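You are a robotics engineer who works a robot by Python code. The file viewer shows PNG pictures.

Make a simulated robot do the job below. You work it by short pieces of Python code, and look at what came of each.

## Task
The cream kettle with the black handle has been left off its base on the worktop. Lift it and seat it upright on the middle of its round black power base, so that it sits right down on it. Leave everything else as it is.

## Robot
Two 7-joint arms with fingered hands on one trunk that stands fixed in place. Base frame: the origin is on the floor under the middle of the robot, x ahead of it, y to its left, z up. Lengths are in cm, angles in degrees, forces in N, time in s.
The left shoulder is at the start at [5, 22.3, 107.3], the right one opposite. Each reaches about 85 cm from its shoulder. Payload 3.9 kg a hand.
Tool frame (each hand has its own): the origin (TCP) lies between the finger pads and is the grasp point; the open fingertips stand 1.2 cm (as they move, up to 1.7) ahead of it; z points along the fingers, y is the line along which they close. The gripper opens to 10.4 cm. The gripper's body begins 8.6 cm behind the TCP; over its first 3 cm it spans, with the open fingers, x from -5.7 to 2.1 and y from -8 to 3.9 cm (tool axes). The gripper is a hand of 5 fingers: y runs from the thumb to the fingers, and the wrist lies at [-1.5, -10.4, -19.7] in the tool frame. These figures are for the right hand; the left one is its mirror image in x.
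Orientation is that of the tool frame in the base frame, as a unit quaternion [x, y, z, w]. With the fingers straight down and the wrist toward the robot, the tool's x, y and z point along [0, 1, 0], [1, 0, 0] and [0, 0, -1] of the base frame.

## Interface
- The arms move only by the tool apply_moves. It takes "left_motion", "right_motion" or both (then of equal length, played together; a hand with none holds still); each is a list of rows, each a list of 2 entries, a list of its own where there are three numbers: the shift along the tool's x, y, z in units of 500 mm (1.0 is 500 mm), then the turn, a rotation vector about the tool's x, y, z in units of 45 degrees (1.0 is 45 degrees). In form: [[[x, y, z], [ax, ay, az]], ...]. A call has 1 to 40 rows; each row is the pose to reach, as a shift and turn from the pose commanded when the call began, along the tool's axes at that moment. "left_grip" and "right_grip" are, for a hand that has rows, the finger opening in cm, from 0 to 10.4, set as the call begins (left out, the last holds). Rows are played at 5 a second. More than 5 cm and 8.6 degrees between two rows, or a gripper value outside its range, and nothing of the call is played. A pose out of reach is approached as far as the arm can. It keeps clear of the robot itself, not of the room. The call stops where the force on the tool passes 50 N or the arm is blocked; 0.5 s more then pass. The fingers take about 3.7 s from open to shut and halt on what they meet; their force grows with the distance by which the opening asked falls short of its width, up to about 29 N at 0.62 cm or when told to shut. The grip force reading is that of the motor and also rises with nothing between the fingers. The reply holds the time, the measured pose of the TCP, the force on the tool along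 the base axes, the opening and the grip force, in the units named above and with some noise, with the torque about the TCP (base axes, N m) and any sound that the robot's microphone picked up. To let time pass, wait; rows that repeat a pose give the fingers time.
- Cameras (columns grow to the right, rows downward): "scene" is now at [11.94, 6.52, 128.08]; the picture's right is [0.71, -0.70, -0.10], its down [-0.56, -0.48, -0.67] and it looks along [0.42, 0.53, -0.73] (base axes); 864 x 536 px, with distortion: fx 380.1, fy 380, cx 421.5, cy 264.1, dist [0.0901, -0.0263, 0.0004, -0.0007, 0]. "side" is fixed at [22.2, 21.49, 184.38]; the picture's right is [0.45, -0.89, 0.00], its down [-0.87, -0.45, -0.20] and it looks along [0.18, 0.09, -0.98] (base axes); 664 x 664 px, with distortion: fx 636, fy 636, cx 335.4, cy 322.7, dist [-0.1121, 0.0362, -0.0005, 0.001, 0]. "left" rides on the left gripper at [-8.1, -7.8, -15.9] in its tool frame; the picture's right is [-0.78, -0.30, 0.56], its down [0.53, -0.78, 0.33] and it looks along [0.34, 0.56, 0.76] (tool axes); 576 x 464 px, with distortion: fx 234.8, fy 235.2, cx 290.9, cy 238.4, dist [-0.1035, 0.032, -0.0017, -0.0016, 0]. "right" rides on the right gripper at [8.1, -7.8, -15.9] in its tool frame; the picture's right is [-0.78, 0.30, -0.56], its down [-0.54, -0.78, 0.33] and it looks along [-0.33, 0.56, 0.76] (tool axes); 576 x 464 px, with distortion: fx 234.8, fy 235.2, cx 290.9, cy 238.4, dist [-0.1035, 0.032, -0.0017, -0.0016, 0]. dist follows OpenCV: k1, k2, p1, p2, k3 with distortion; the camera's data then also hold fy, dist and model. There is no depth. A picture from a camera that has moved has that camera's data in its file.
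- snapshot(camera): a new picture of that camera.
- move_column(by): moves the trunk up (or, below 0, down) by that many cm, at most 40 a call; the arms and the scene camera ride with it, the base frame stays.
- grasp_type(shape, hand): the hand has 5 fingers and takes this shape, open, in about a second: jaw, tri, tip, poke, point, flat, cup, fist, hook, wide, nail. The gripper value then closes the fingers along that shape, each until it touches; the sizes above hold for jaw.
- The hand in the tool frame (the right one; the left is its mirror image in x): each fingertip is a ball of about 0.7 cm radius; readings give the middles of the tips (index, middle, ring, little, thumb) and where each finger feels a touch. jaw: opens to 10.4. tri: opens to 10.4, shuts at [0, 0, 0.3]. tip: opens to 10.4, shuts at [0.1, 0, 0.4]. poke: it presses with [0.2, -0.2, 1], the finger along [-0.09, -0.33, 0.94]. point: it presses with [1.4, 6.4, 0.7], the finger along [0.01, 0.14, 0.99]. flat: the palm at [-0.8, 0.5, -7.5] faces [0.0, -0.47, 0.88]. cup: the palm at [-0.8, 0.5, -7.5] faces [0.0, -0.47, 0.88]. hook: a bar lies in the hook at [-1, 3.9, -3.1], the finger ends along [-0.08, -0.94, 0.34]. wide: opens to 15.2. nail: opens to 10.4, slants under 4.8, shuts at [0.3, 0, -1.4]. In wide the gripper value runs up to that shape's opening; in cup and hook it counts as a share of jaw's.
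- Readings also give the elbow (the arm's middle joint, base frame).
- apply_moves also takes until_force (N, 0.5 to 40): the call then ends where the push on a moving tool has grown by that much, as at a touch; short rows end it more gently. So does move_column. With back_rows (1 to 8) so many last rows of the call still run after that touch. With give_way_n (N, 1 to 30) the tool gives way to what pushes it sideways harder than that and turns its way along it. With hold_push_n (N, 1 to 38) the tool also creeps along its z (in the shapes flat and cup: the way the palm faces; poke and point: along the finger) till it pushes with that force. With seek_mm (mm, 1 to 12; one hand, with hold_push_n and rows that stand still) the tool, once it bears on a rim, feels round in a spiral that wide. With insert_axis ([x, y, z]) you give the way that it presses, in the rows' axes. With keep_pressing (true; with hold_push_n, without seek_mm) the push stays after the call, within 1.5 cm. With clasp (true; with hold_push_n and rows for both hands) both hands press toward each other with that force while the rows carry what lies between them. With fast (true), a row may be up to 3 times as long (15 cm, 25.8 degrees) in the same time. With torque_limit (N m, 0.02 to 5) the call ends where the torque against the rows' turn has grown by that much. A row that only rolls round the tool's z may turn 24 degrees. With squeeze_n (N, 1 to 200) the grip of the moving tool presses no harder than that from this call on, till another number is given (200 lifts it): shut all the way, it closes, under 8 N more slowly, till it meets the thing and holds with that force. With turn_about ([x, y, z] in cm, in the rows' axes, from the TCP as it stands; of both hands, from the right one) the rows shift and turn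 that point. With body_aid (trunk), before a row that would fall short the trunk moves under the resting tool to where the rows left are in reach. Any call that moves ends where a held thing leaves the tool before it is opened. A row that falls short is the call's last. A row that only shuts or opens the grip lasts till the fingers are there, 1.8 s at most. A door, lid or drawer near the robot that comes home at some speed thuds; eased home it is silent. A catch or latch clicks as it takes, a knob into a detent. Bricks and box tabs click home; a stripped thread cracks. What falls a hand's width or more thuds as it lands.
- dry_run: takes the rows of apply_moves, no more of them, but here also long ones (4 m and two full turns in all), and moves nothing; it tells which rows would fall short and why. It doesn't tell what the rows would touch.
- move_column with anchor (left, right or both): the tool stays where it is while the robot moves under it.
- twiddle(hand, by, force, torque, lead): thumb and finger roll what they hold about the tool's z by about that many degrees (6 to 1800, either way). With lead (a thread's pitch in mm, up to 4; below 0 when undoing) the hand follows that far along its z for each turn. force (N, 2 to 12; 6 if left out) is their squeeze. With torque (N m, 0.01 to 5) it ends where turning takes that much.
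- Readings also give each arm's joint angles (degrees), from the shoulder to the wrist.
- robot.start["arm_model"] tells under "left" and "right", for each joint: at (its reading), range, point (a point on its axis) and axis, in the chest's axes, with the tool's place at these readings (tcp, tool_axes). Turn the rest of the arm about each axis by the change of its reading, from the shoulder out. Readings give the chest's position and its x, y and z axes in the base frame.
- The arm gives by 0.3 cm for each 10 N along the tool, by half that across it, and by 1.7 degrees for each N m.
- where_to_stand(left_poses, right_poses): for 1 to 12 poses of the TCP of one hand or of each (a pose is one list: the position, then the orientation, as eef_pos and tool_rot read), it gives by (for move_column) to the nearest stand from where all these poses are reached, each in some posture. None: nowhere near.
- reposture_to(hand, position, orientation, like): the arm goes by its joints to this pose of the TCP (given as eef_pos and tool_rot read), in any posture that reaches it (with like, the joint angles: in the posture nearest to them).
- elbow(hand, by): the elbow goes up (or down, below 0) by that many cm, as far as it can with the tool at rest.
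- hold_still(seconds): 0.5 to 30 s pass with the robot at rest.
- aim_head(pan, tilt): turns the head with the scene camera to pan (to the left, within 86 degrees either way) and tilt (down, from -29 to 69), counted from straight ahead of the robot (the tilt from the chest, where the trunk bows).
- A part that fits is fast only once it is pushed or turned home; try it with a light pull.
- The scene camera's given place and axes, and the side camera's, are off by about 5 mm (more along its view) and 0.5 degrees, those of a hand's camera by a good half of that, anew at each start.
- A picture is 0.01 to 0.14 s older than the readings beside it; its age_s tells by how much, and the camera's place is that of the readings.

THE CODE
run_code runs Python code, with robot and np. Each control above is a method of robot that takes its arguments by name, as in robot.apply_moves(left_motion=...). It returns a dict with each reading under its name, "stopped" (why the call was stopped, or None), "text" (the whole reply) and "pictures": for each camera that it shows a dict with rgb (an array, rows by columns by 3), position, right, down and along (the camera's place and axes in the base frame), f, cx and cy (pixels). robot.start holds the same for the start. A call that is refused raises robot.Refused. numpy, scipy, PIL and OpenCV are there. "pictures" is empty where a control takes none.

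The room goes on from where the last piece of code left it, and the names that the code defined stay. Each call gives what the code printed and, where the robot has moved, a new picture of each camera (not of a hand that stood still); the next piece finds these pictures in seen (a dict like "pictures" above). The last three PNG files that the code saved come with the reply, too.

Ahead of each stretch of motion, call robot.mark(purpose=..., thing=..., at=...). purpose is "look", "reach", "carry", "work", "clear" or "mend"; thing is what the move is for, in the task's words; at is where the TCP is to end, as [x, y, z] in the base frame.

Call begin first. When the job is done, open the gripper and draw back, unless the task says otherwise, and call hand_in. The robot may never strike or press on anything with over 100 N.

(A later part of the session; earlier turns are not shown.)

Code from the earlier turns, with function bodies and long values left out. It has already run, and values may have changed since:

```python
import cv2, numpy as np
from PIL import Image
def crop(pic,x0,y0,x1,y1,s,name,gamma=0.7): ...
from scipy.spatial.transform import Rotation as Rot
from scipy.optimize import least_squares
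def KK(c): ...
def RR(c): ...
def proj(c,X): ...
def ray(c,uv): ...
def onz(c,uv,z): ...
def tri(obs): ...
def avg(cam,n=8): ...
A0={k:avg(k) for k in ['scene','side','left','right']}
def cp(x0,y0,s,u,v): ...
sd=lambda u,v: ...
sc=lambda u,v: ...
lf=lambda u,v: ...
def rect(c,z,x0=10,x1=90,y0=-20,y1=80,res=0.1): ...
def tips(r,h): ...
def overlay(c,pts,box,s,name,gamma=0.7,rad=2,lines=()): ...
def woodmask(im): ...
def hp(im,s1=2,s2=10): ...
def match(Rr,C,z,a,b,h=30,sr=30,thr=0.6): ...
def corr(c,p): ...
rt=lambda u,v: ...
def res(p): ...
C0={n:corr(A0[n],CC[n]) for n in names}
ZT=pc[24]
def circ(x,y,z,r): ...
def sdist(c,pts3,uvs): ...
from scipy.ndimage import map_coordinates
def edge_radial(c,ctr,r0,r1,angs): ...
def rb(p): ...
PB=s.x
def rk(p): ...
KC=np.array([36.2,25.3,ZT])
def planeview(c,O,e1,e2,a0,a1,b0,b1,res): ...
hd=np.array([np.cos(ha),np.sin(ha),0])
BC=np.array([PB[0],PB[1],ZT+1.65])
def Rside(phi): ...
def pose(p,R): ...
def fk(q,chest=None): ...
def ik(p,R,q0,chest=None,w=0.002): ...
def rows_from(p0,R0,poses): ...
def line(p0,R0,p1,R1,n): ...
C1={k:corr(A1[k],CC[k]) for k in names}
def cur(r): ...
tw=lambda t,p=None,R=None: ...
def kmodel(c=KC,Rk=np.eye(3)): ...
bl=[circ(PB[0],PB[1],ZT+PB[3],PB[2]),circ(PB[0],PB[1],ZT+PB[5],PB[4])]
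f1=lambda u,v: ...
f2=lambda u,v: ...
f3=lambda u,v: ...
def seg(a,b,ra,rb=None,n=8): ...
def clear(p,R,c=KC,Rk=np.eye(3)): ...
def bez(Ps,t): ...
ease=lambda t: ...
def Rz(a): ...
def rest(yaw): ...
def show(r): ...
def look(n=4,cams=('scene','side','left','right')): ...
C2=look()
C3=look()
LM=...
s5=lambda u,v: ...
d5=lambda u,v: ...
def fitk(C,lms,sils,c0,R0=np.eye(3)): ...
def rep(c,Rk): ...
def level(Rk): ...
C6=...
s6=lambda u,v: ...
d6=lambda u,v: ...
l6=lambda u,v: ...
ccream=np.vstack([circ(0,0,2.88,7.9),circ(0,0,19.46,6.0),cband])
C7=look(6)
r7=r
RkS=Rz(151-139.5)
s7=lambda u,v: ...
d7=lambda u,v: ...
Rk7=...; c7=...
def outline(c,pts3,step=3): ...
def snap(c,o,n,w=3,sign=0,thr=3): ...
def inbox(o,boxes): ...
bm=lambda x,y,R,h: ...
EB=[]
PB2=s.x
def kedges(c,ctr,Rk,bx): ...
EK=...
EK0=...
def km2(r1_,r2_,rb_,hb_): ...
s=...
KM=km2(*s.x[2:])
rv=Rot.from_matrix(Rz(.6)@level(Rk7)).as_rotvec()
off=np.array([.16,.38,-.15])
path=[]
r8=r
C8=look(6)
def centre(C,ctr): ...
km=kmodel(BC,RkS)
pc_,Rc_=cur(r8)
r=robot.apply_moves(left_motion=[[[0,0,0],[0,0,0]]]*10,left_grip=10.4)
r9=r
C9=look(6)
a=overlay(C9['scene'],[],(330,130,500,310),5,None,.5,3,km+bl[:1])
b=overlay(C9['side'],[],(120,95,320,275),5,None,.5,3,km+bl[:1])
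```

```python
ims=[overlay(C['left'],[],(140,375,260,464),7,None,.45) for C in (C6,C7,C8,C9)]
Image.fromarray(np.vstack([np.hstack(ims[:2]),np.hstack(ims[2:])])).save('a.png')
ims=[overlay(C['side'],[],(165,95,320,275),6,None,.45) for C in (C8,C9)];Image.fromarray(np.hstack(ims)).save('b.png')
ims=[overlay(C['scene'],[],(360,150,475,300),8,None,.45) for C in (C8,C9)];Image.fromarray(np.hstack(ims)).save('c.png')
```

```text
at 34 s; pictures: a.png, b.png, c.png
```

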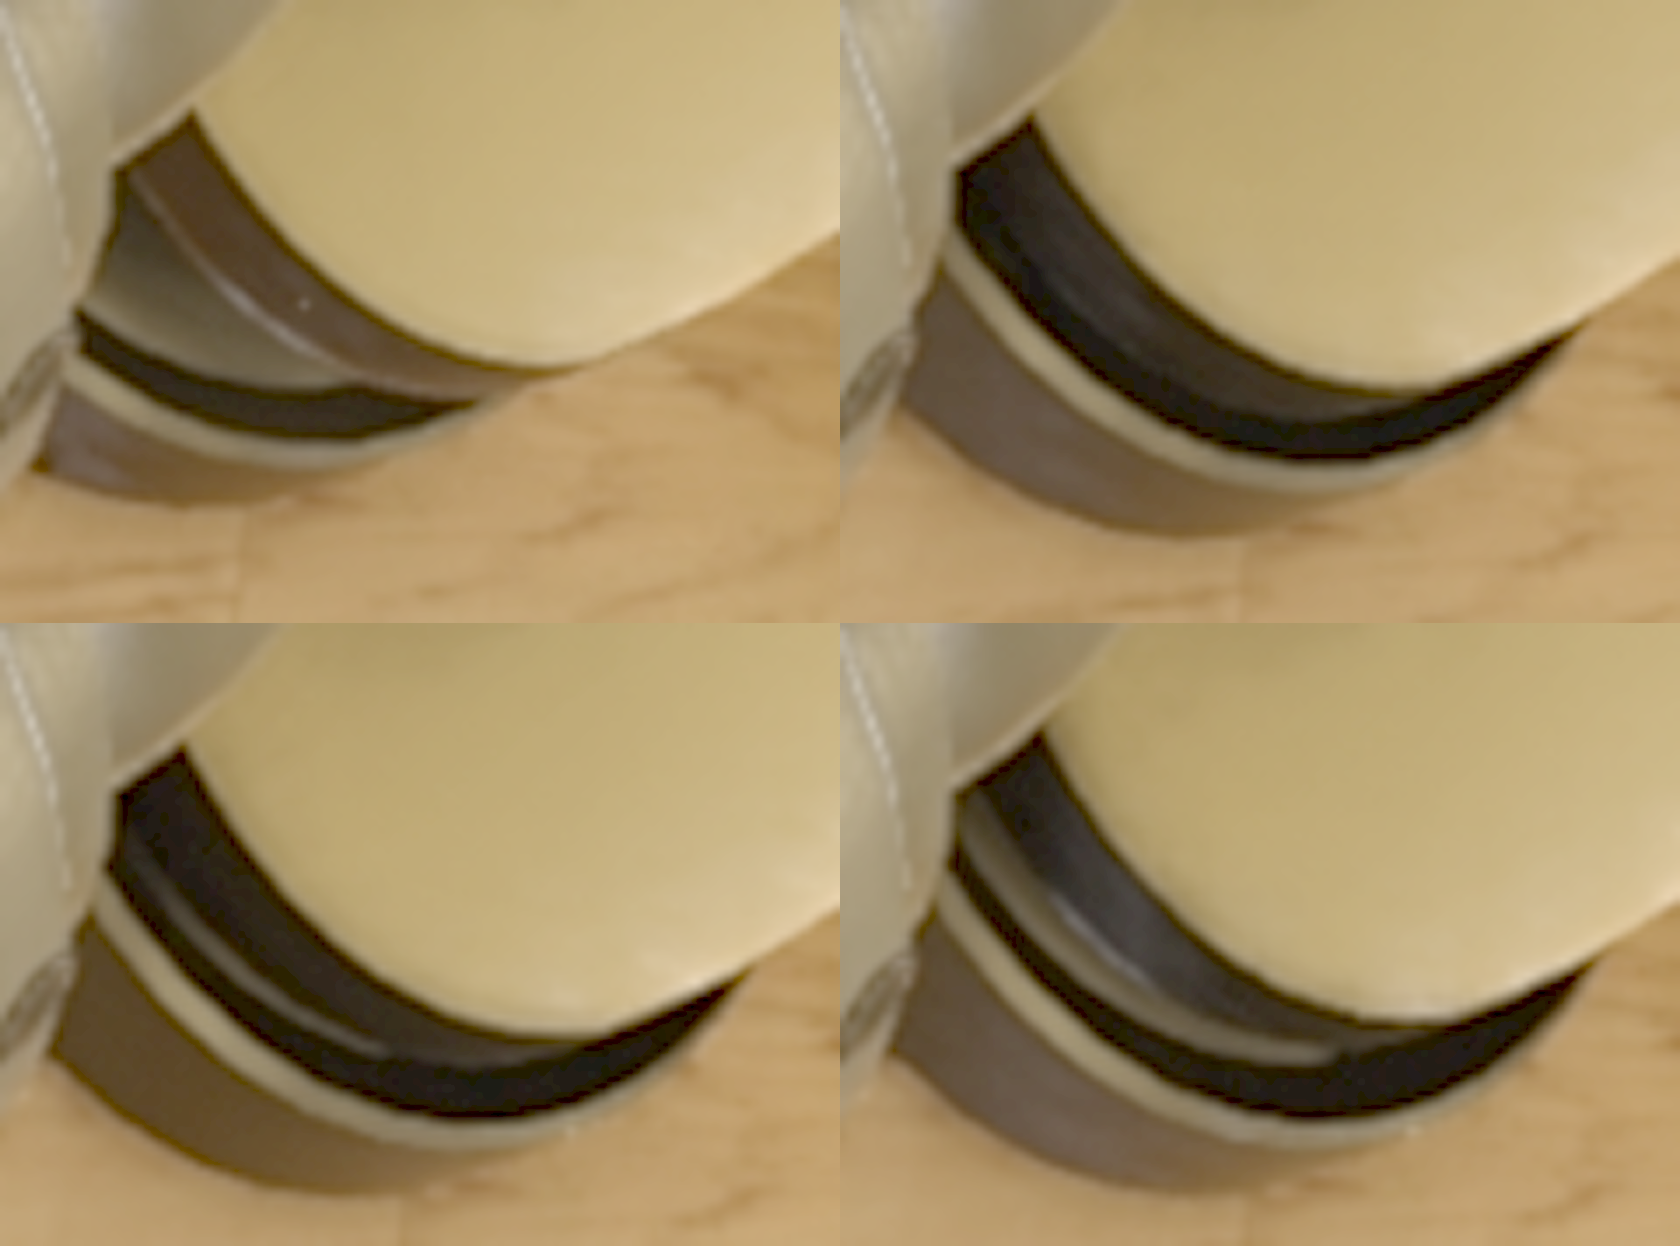

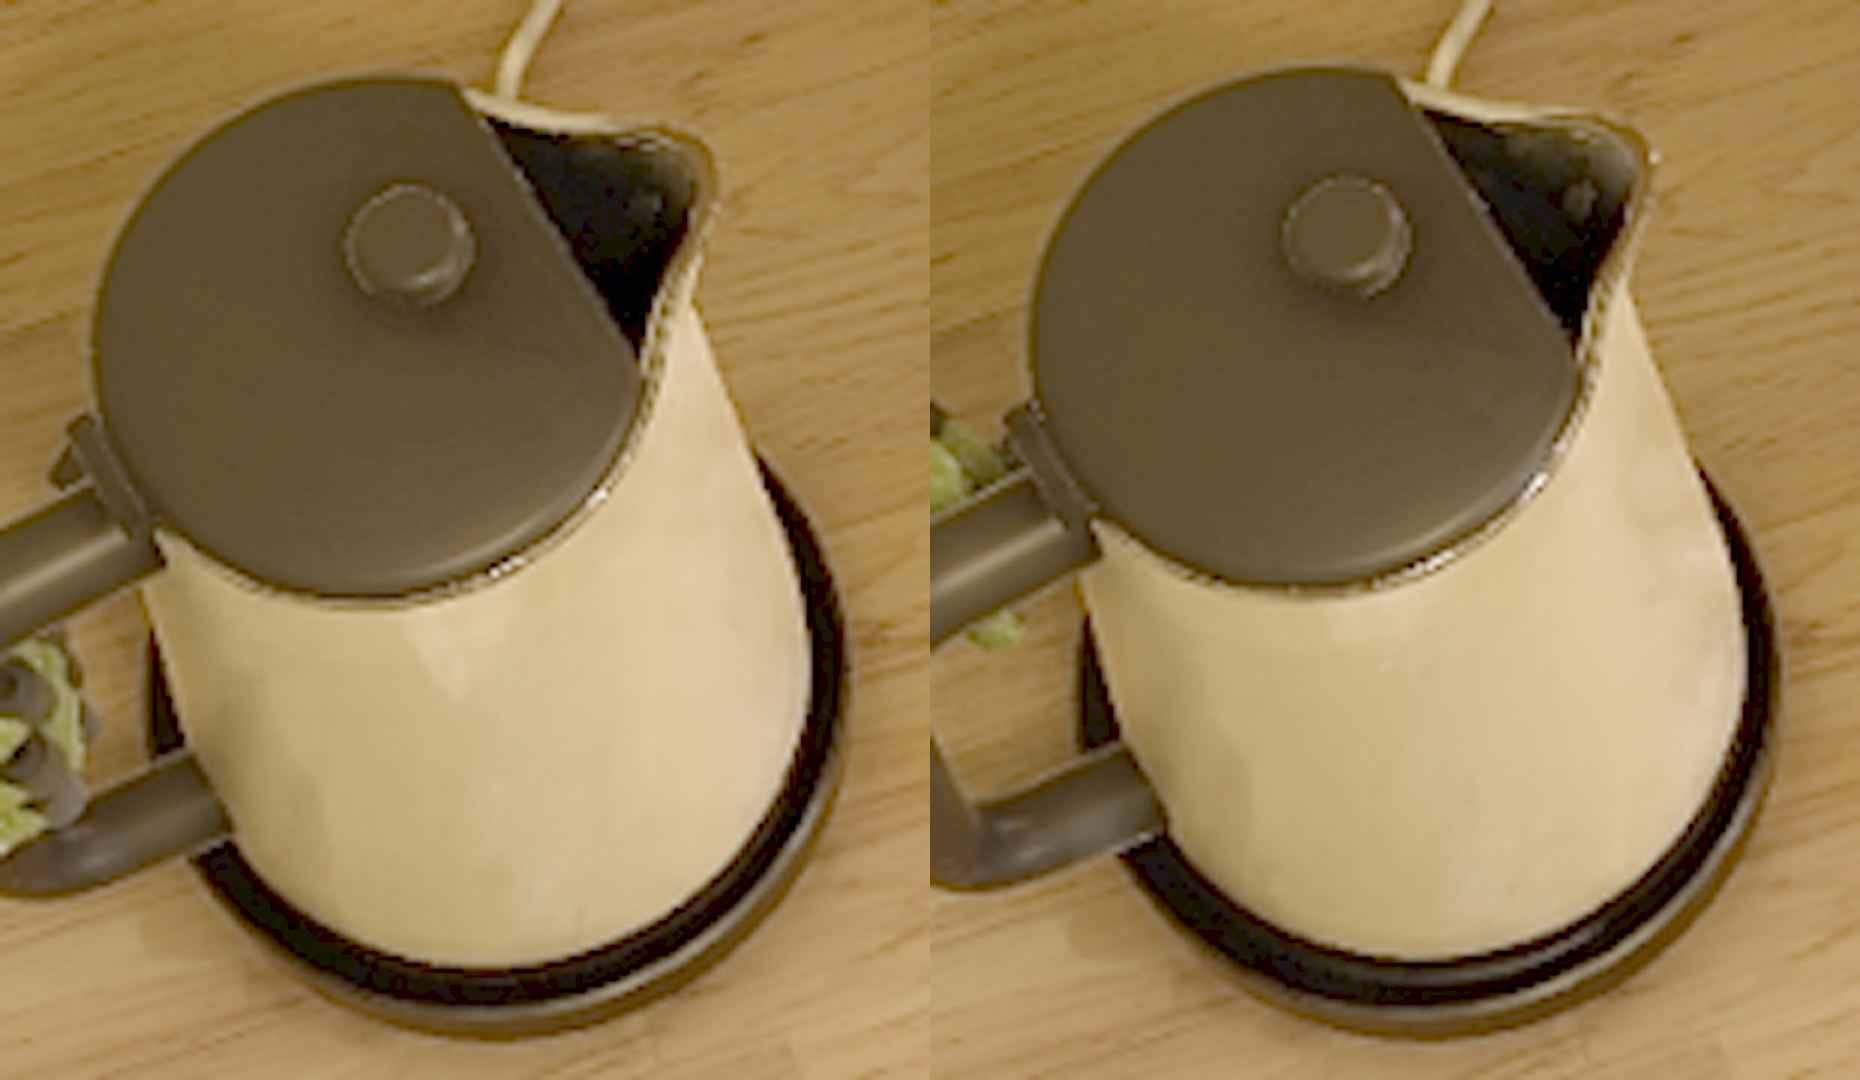

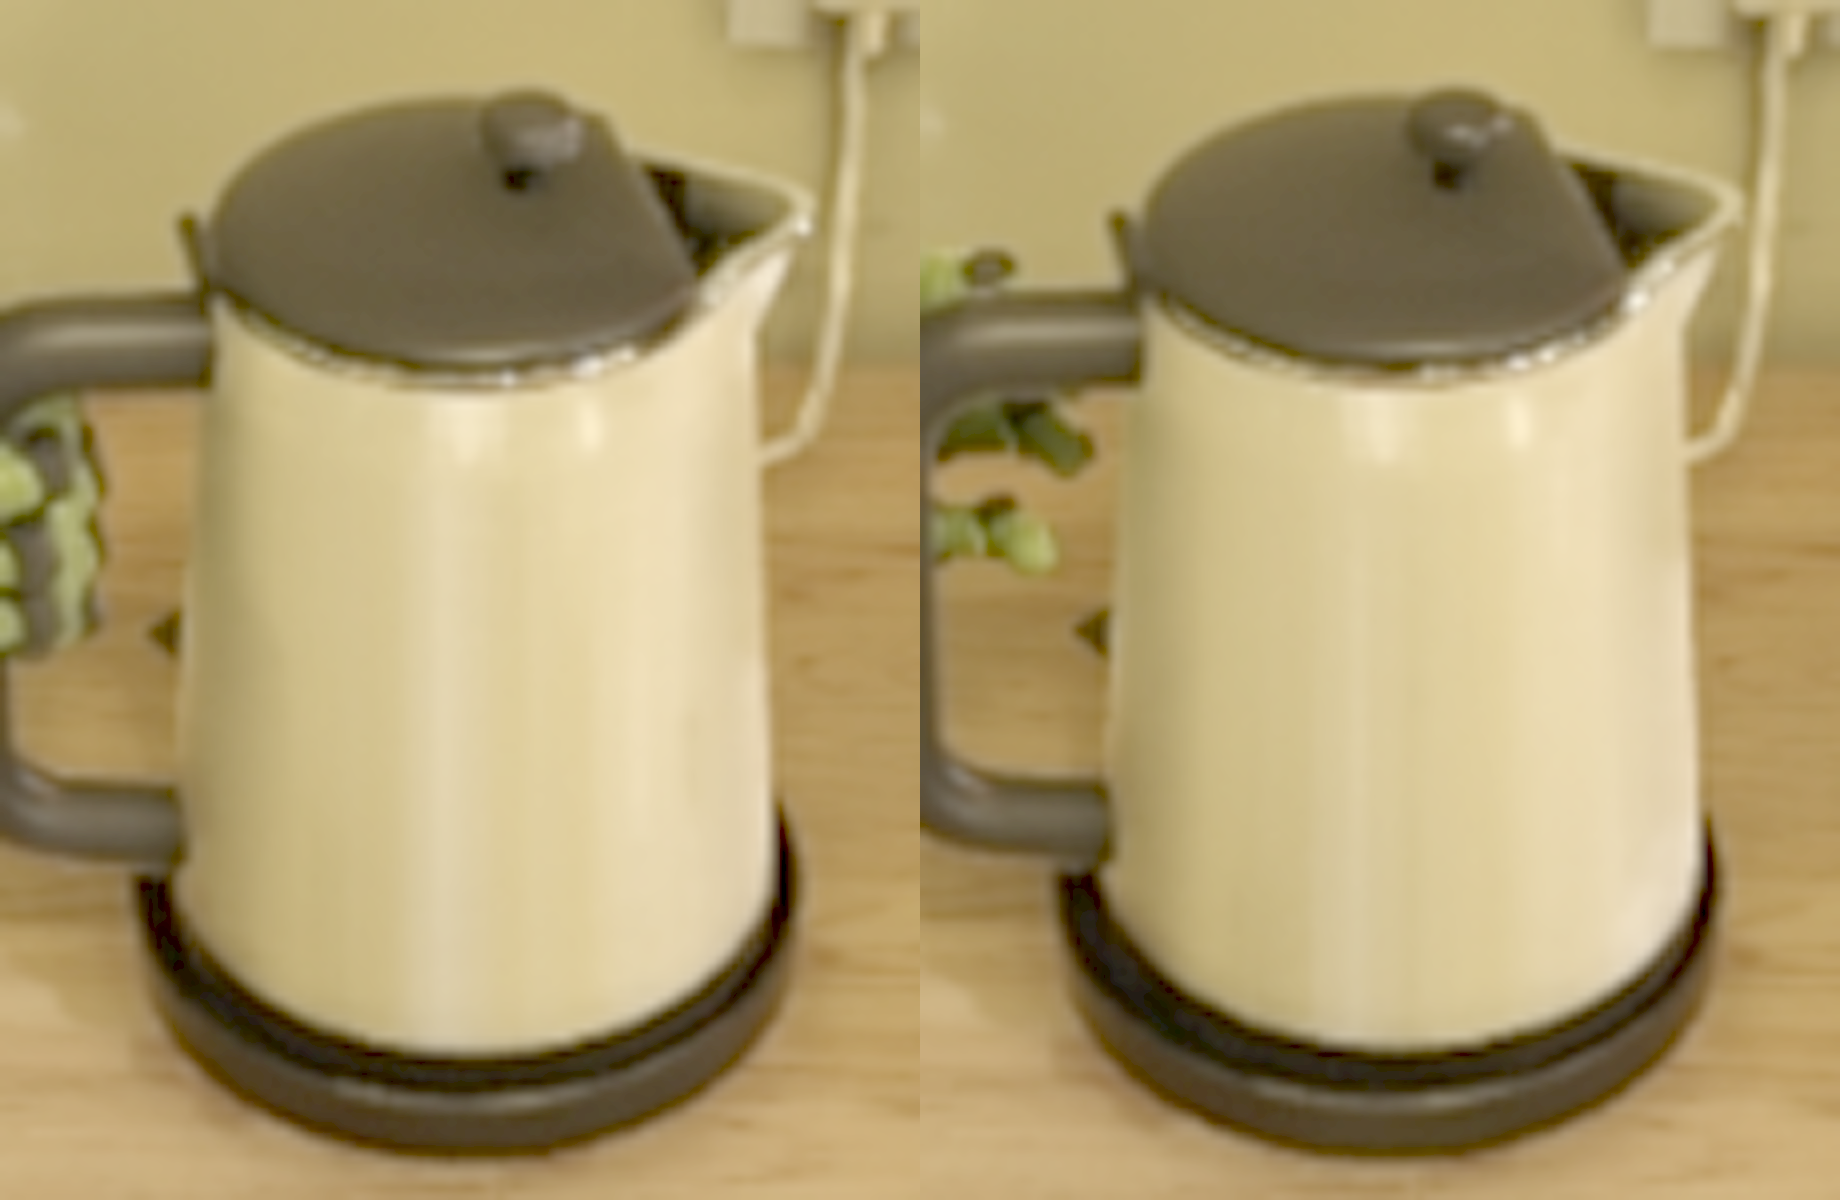

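```python
# lid outline calibrated on the upright start views
def lidedges(c,ctr,Rk,m,a0,a1):
    o,n=outline(c,ctr+m@Rk.T,2);a=np.degrees(np.arctan2(n[:,1],n[:,0]))%360;k=np.any([(a>x)&(a<y) for x,y in zip(a0,a1)],0);return snap(c,o[k],n[k],3,1,8)
lid0=circ(0,0,19.9,5.75)
EL0=[(C1['side'],lidedges(C1['side'],KC,np.eye(3),lid0,[35,185],[130,285])),(C1['scene'],lidedges(C1['scene'],KC,np.eye(3),lid0,[55,215],[140,280])),(C0['scene'],lidedges(C0['scene'],KC,np.eye(3),lid0,[60],[135])),(C1['right'],lidedges(C1['right'],KC,np.eye(3),lid0,[55,200],[140,290]))]
K0=np.array([36.28,25.24,ZT])
lm=lambda x:np.vstack([circ(0,0,x[0],x[1]),circ(0,0,x[2],x[1]-.15)])+x[3]*hd
s=least_squares(lambda x:np.concatenate([sdist(c,K0+lm(x),e) for c,e in EL0]),[19.7,5.8,20.2,.1],loss='soft_l1',f_scale=.5,diff_step=1e-3);print(s.x.round(2),s.fun.std());LID=lm(s.x)
def fullfit(C,c0,R0,cams=('scene','side'),lb=[(195,330,400,440),(165,392,200,440)]):
    bx={'scene':[(370,203,400,225),(370,235,400,246),(370,260,470,290),(440,197,470,290)],'side':[(185,201,200,220),(207,238,310,270),(280,150,310,270)],'left':lb,'right':[(3,135,100,180),(60,85,100,180)]}
    E=[(n,KM,kedges(C[n],c0,R0,bx[n])) for n in cams]
    E+=[('side',LID,lidedges(C['side'],c0,R0,LID,[25,175],[120,270])),('scene',LID,lidedges(C['scene'],c0,R0,LID,[55,205],[140,265]))]
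    def f(x):
        Rk=Rot.from_rotvec(np.radians([x[3]-100,x[4]-100,0])).as_matrix()@R0
        return np.concatenate([sdist(C[n],x[:3]+m@Rk.T,e) for n,m,e in E])
    s=least_squares(f,np.r_[c0,100,100],loss='soft_l1',f_scale=.5,diff_step=1e-4);x=s.x;Rk=Rot.from_rotvec(np.radians([x[3]-100,x[4]-100,0])).as_matrix()@R0
    print('rms',s.fun.std().round(2),end=' ');rep(x[:3],Rk);return x[:3],Rk
for C in (C7,C8,C9):
    c9,Rk9=fullfit(C,BC+[.05,-.25,0],RkS);fullfit(C,c9,Rk9,('scene','side','left','right'))
```

```text
[ 1.969e+01  5.900e+00  2.016e+01 -2.000e-02] 0.37200464919572696
rms 0.52 bottom [48.18 50.39 92.71] axis [-0.003 -0.001  1.   ] tilt 0.2 handle heading 151.0 lowest 92.69
rms 0.68 bottom [48.31 50.46 92.55] axis [-0.009 -0.001  1.   ] tilt 0.5 handle heading 151.0 lowest 92.48
rms 0.64 bottom [48.34 50.43 92.69] axis [-0.007 -0.002  1.   ] tilt 0.4 handle heading 151.0 lowest 92.63
rms 0.71 bottom [48.42 50.45 92.69] axis [-0.009 -0.002  1.   ] tilt 0.5 handle heading 151.0 lowest 92.62
rms 0.61 bottom [48.6  50.41 92.68] axis [-0.01  -0.001  1.   ] tilt 0.6 handle heading 151.0 lowest 92.61
rms 0.65 bottom [48.63 50.48 92.58] axis [-0.008 -0.002  1.   ] tilt 0.5 handle heading 151.0 lowest 92.52
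at 34 s; pictures: none, as the robot has not moved
```

```python
print('faucet',tri([(C0['scene'],(72,43)),(C2['scene'],(177,168))]))
pc_,Rc_=cur(r9);ex=np.array([np.cos(np.radians(112)),np.sin(np.radians(112)),0]);pE=pc_+[-11,8,3.5];N=14
path=[(bez([pc_,pc_+ex*5,pc_+ex*7+[-3,1,0],pE],ease(i/N)),Rc_) for i in range(1,N+1)];ok=True;last=-9
for p,R in path:
    c={k:min(v) for k,v in clear(p,R,c9,Rk9).items()};m=min(c.values());print(p.round(1),c);ok&=(m>=last-.05) and min(c[k] for k in ['index','middle','ring','little'])>.3;last=m
d=robot.dry_run(left_motion=rows_from(pc_,Rc_,path));print(d['text'],ok)
if ok and 'every row is in reach' in d['text']:
    robot.mark(purpose="clear",thing="cream kettle",at=[float(v) for v in pE])
    r=robot.apply_moves(left_motion=rows_from(pc_,Rc_,path));show(r)
    C10=look(8);centre(C10,BC+[.1,-.2,0]);c10,Rk10=fullfit(C10,BC+[.1,-.25,0],RkS)
    overlay(C10['left'],[],(190,200,420,464),5,'a.png',.5);overlay(C10['side'],[],(120,95,320,275),6,'b.png',.5);overlay(C10['scene'],[],(330,140,490,310),7,'c.png',.5)
```

```text
faucet (array([ 19.27,  85.02, 111.73]), [array([ 0.5, -0.4]), array([-0.4,  0.2])])
[ 42.8  53.7 108.5] {'index': 1.8, 'middle': 1.2, 'ring': 1.1, 'little': 1.1, 'thumb': 0.5, 'palm': 0.2, 'wrist': 2.8, 'cam': 11.3}
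[ 42.5  54.3 108.5] {'index': 2.3, 'middle': 1.8, 'ring': 1.7, 'little': 1.7, 'thumb': 0.9, 'palm': 0.8, 'wrist': 3.0, 'cam': 11.5}
[ 42.1  55.1 108.5] {'index': 2.7, 'middle': 2.7, 'ring': 2.6, 'little': 2.4, 'thumb': 1.7, 'palm': 1.7, 'wrist': 3.6, 'cam': 11.9}
[ 41.5  56.1 108.5] {'index': 3.2, 'middle': 3.8, 'ring': 3.7, 'little': 2.4, 'thumb': 2.8, 'palm': 2.8, 'wrist': 4.4, 'cam': 12.5}
[ 40.8  57.1 108.6] {'index': 3.7, 'middle': 4.2, 'ring': 3.8, 'little': 2.8, 'thumb': 4.1, 'palm': 4.1, 'wrist': 5.4, 'cam': 13.3}
[ 39.8  58.1 108.7] {'index': 4.2, 'middle': 4.5, 'ring': 4.1, 'little': 3.3, 'thumb': 5.5, 'palm': 5.5, 'wrist': 6.7, 'cam': 14.4}
[ 38.7  59.1 108.9] {'index': 4.8, 'middle': 4.9, 'ring': 4.6, 'little': 4.1, 'thumb': 6.9, 'palm': 6.9, 'wrist': 8.1, 'cam': 15.7}
[ 37.4  59.9 109.3] {'index': 5.6, 'middle': 5.4, 'ring': 5.2, 'little': 5.0, 'thumb': 8.3, 'palm': 8.3, 'wrist': 9.6, 'cam': 17.1}
[ 36.2  60.5 109.7] {'index': 6.5, 'middle': 6.1, 'ring': 5.9, 'little': 5.9, 'thumb': 9.7, 'palm': 9.5, 'wrist': 11.0, 'cam': 18.6}
[ 34.9  61.  110.3] {'index': 7.3, 'middle': 6.8, 'ring': 6.6, 'little': 6.8, 'thumb': 10.9, 'palm': 10.6, 'wrist': 12.4, 'cam': 20.1}
[ 33.7  61.3 110.9] {'index': 8.2, 'middle': 7.5, 'ring': 7.3, 'little': 7.6, 'thumb': 12.0, 'palm': 11.6, 'wrist': 13.6, 'cam': 21.4}
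[ 32.7  61.4 111.4] {'index': 8.9, 'middle': 8.0, 'ring': 7.9, 'little': 8.3, 'thumb': 12.9, 'palm': 12.3, 'wrist': 14.6, 'cam': 22.5}
[ 32.1  61.5 111.8] {'index': 9.4, 'middle': 8.5, 'ring': 8.3, 'little': 8.8, 'thumb': 13.5, 'palm': 12.9, 'wrist': 15.2, 'cam': 23.2}
[ 31.9  61.5 112. ] {'index': 9.6, 'middle': 8.6, 'ring': 8.5, 'little': 8.9, 'thumb': 13.8, 'palm': 13.0, 'wrist': 15.5, 'cam': 23.5}
every row is in reach
left fingertips at the last pose, as now bent (base frame): [[31.9, 65.2, 112.6], [32.9, 65.1, 110.8], [32.4, 64.9, 109.0], [31.0, 64.8, 106.9], [29.8, 67.7, 116.4]] True
clock: 37.3
left_eef_pos: [31.91, 61.47, 111.82]
left_tool_rot: [0.189, 0.625, -0.165, 0.739]
left_wrist_force: [-0.3, 0.0, 0.1]
left_wrist_torque: [0.03, 0.01, 0.01]
left_grip_width: 3.99
left_finger_force: 0.0
left_shape: hook
left_fingertips: [[-0.74, 3.35, -1.68], [1.13, 3.65, -0.99], [2.78, 3.2, -1.61], [4.67, 2.12, -3.14], [-4.86, 4.8, -4.21]]
left_joint angles: [38.3, 108.4, -98.1, 97.5, 91.7, 68.3, 98.7]
left_elbow: [-4.36, 53.93, 132.42]
left joints allow a turn about the tool's z of: [80.0, -50.0]
chest position: [-2.99, 0.37, 125.94]
chest axes: [[1.0, 0.0, -0.0014], [0.0, 1.0, -0.0027], [0.0014, 0.0027, 1.0]] 
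stopped: None
scene kettle [48.55 50.55] 0.28 base [48.31 50.85] offset [ 0.24 -0.3 ]
side kettle [48.59 50.39] 0.25 base [48.35 50.6 ] offset [ 0.24 -0.21]
rms 0.61 bottom [48.58 50.41 92.73] axis [-0.01  -0.003  1.   ] tilt 0.6 handle heading 151.0 lowest 92.65
at 37 s; pictures: scene, left, side, a.png, b.png, c.png
```

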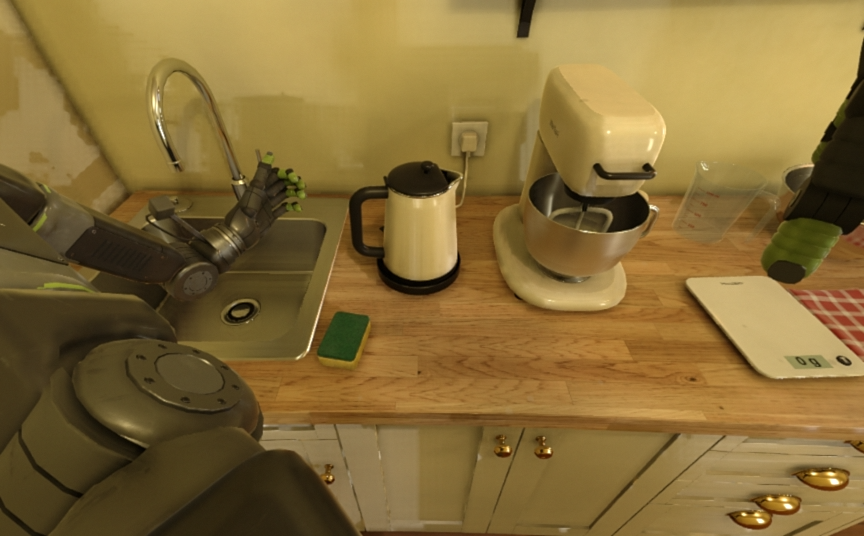

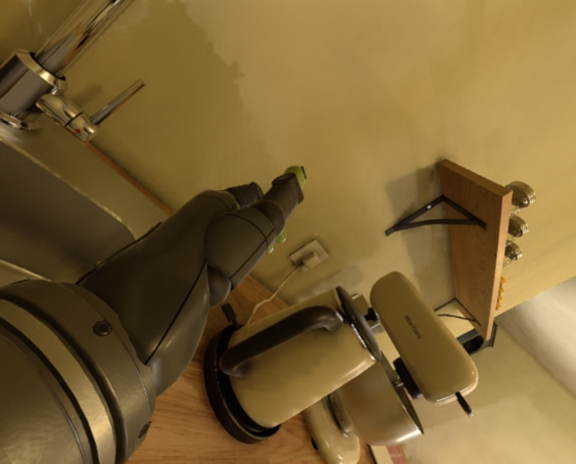

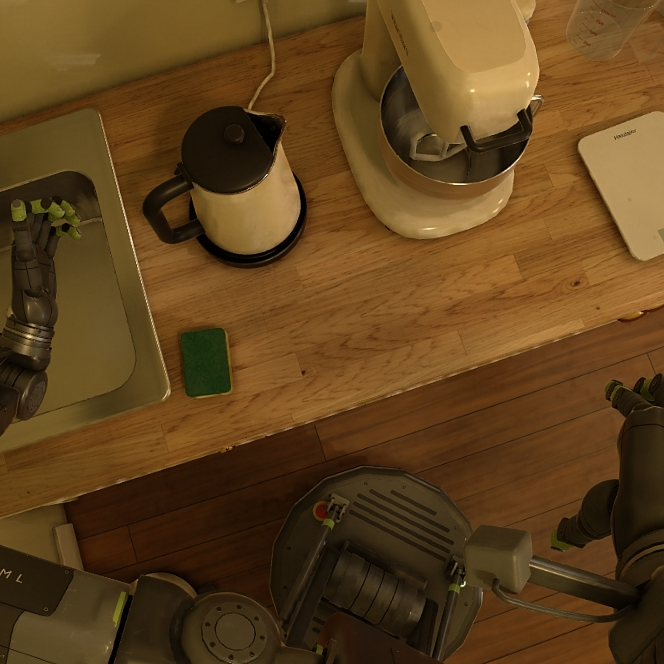

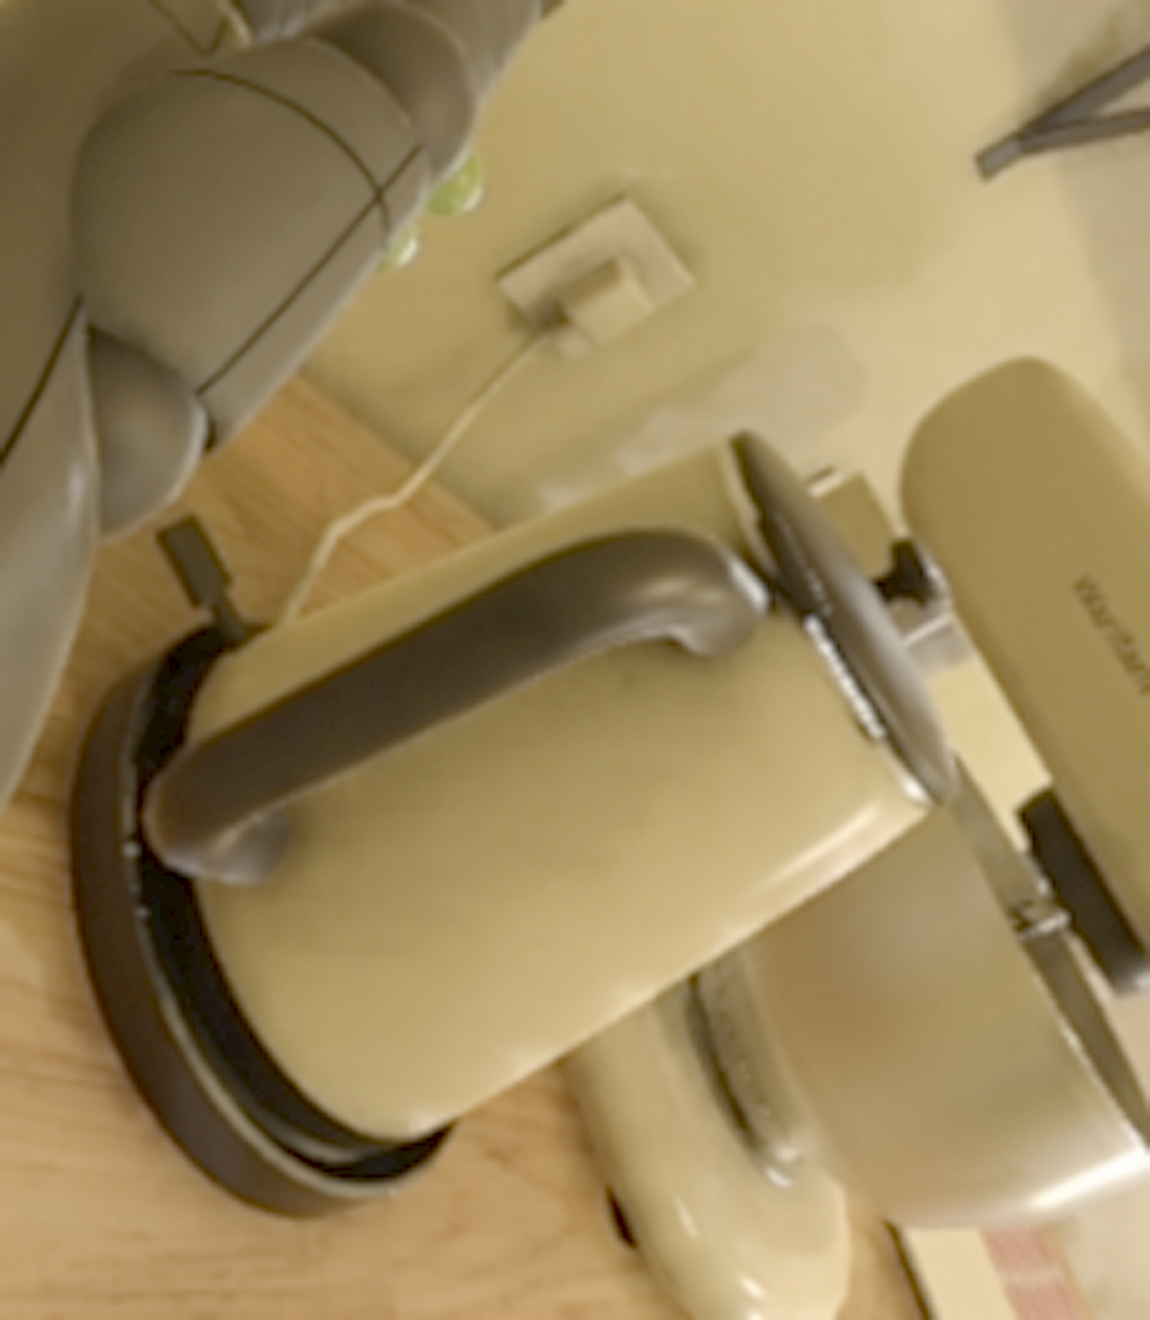

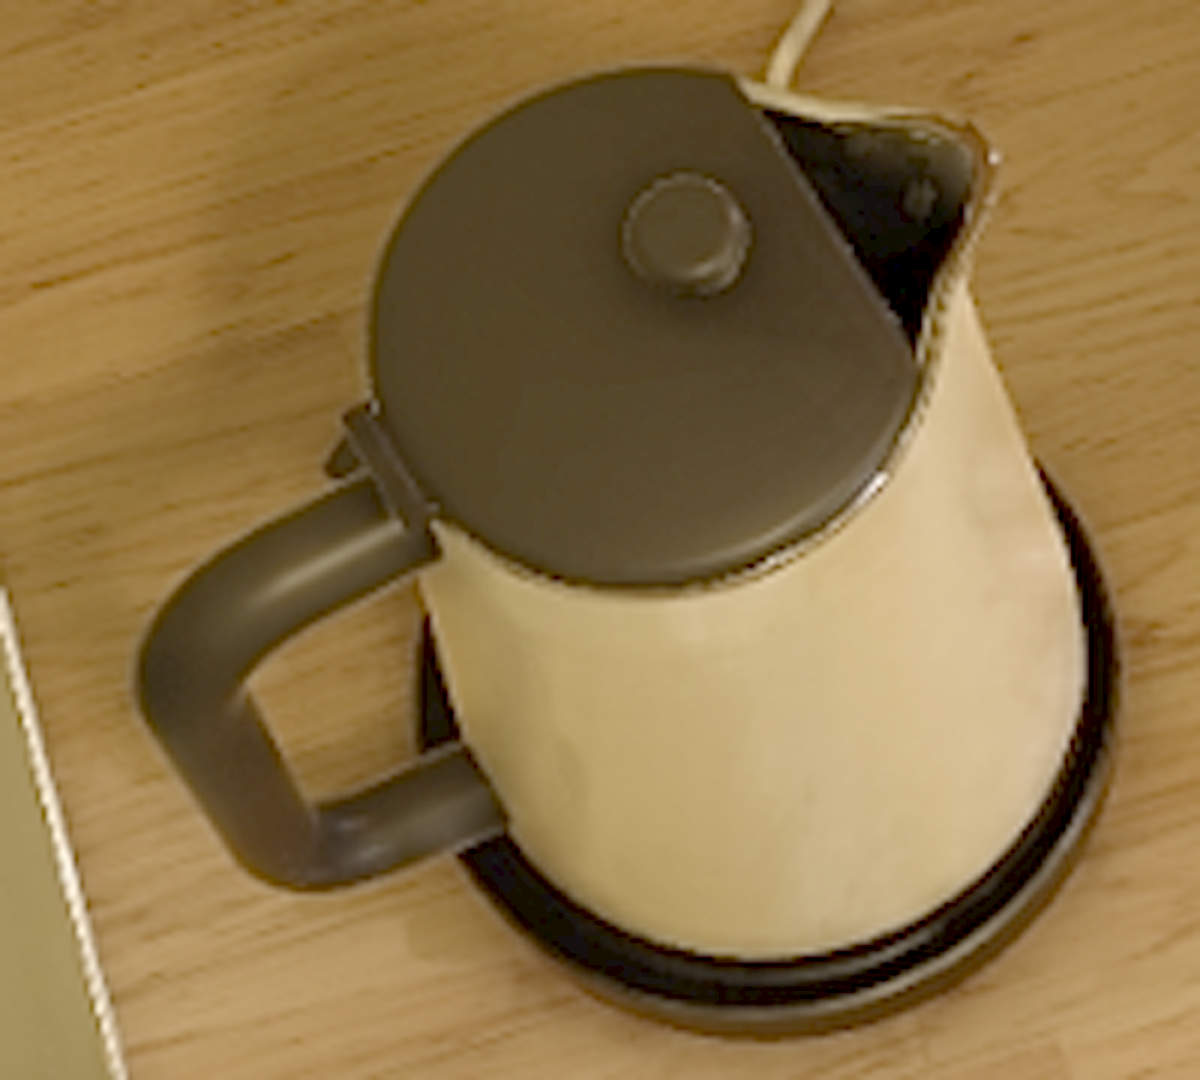

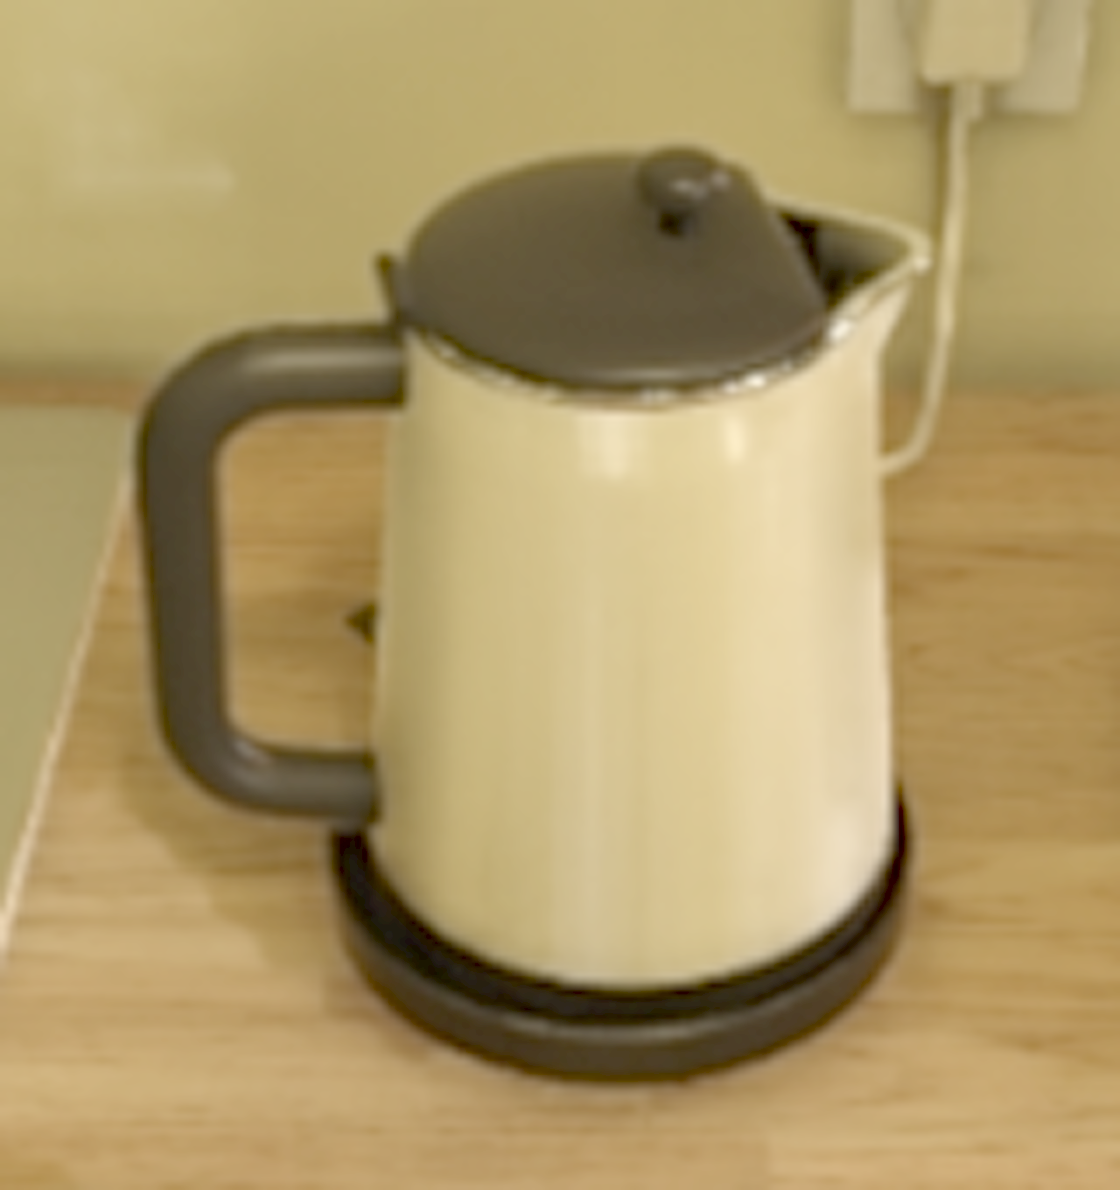

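```python
c10,Rk10=fullfit(C10,c10,Rk10,('scene','side','left'),lb=[(228,385,300,435),(280,366,375,430),(245,285,332,328)])
print('offset from base centre',(c10[:2]-PB2[:2]).round(2),'above worktop',round(c10[2]-ZT,2),'seat',PB[5].round(2),'rim',PB2[3].round(2))
RkF=Rz(150.5-139.5)
overlay(C10['left'],[c10+RkF@LM[k] for k in ('lev1','lev2','knob')],(190,270,400,460),6,'a.png',.5,3,kmodel(np.r_[c10[:2],BC[2]],RkF)+bl[:1])
df=np.abs(C10['side']['rgbf']*A0['side']['rgbf'][:300,330:].mean()/C10['side']['rgbf'][:300,330:].mean()-A0['side']['rgbf']).max(2)
Image.fromarray(np.clip(df*4,0,255).astype(np.uint8)).save('b.png')
```

```text
rms 0.68 bottom [48.65 50.49 92.69] axis [-0.01  -0.005  1.   ] tilt 0.6 handle heading 151.0 lowest 92.61
offset from base centre [ 0.33 -0.21] above worktop 1.7 seat 1.63 rim 2.34
at 37 s; pictures: a.png, b.png
```

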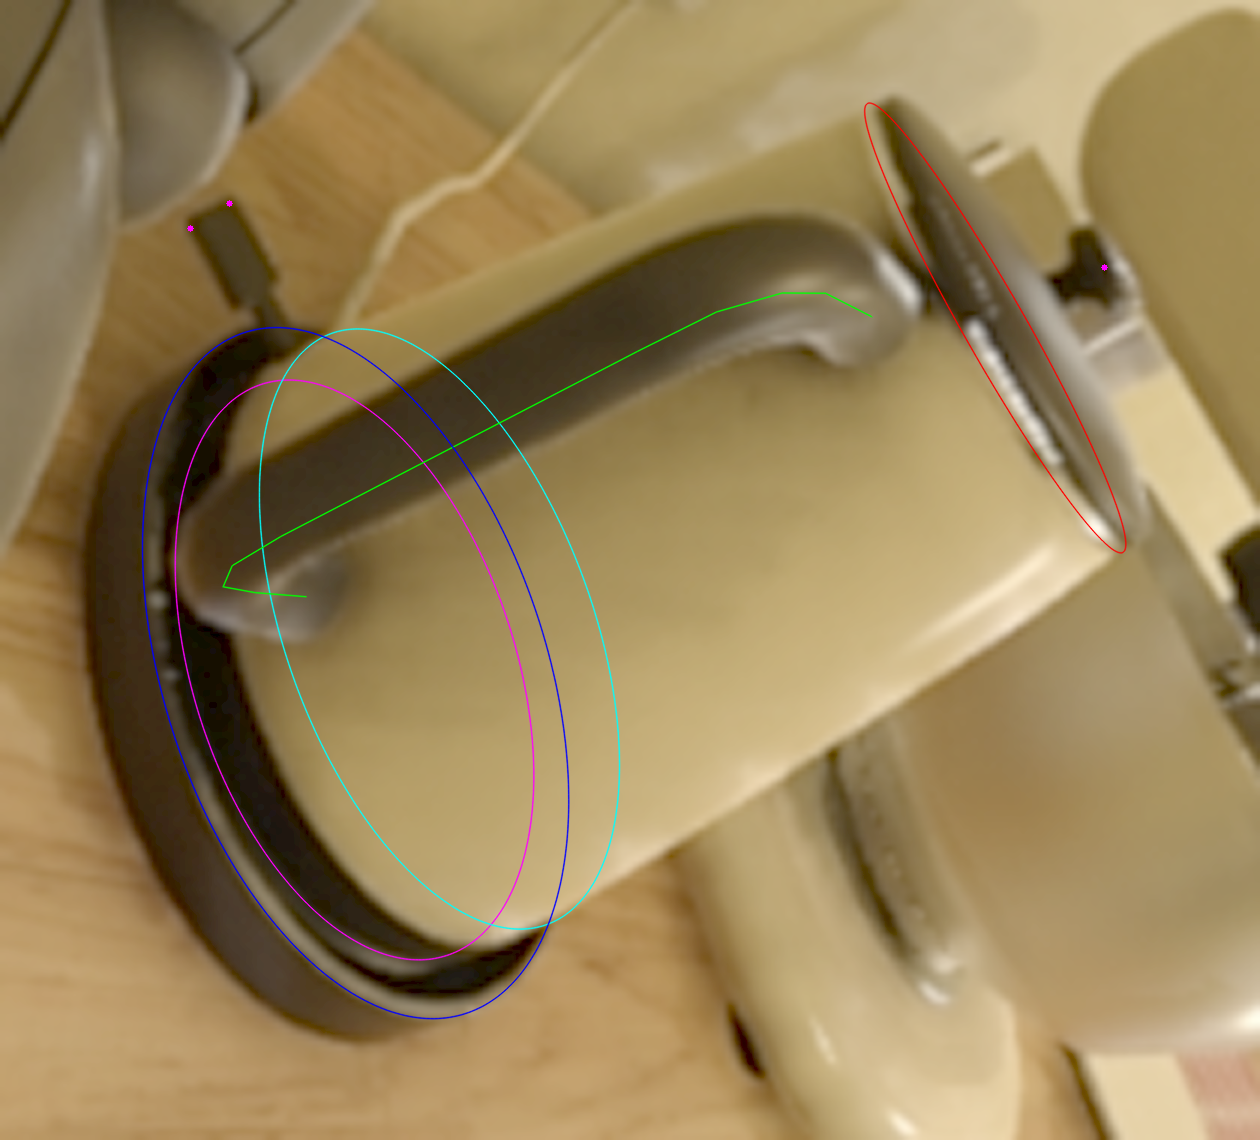

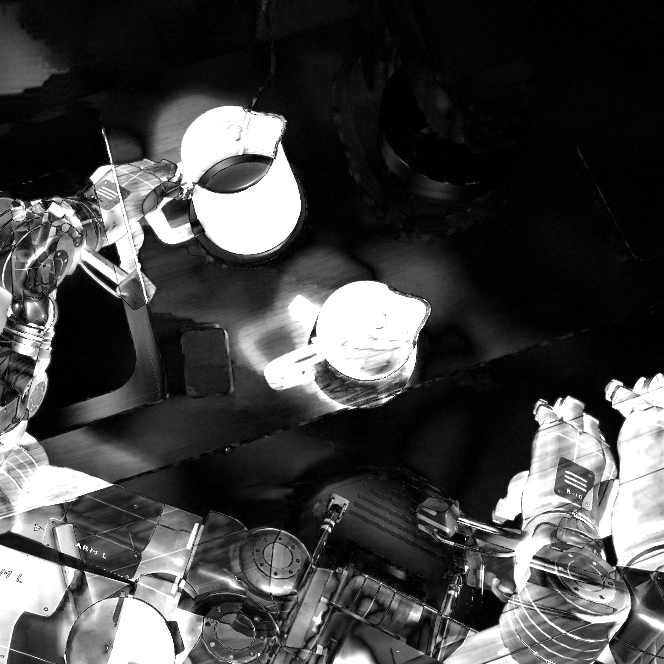

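Request:
hand_in()

```text
Handed in.
```

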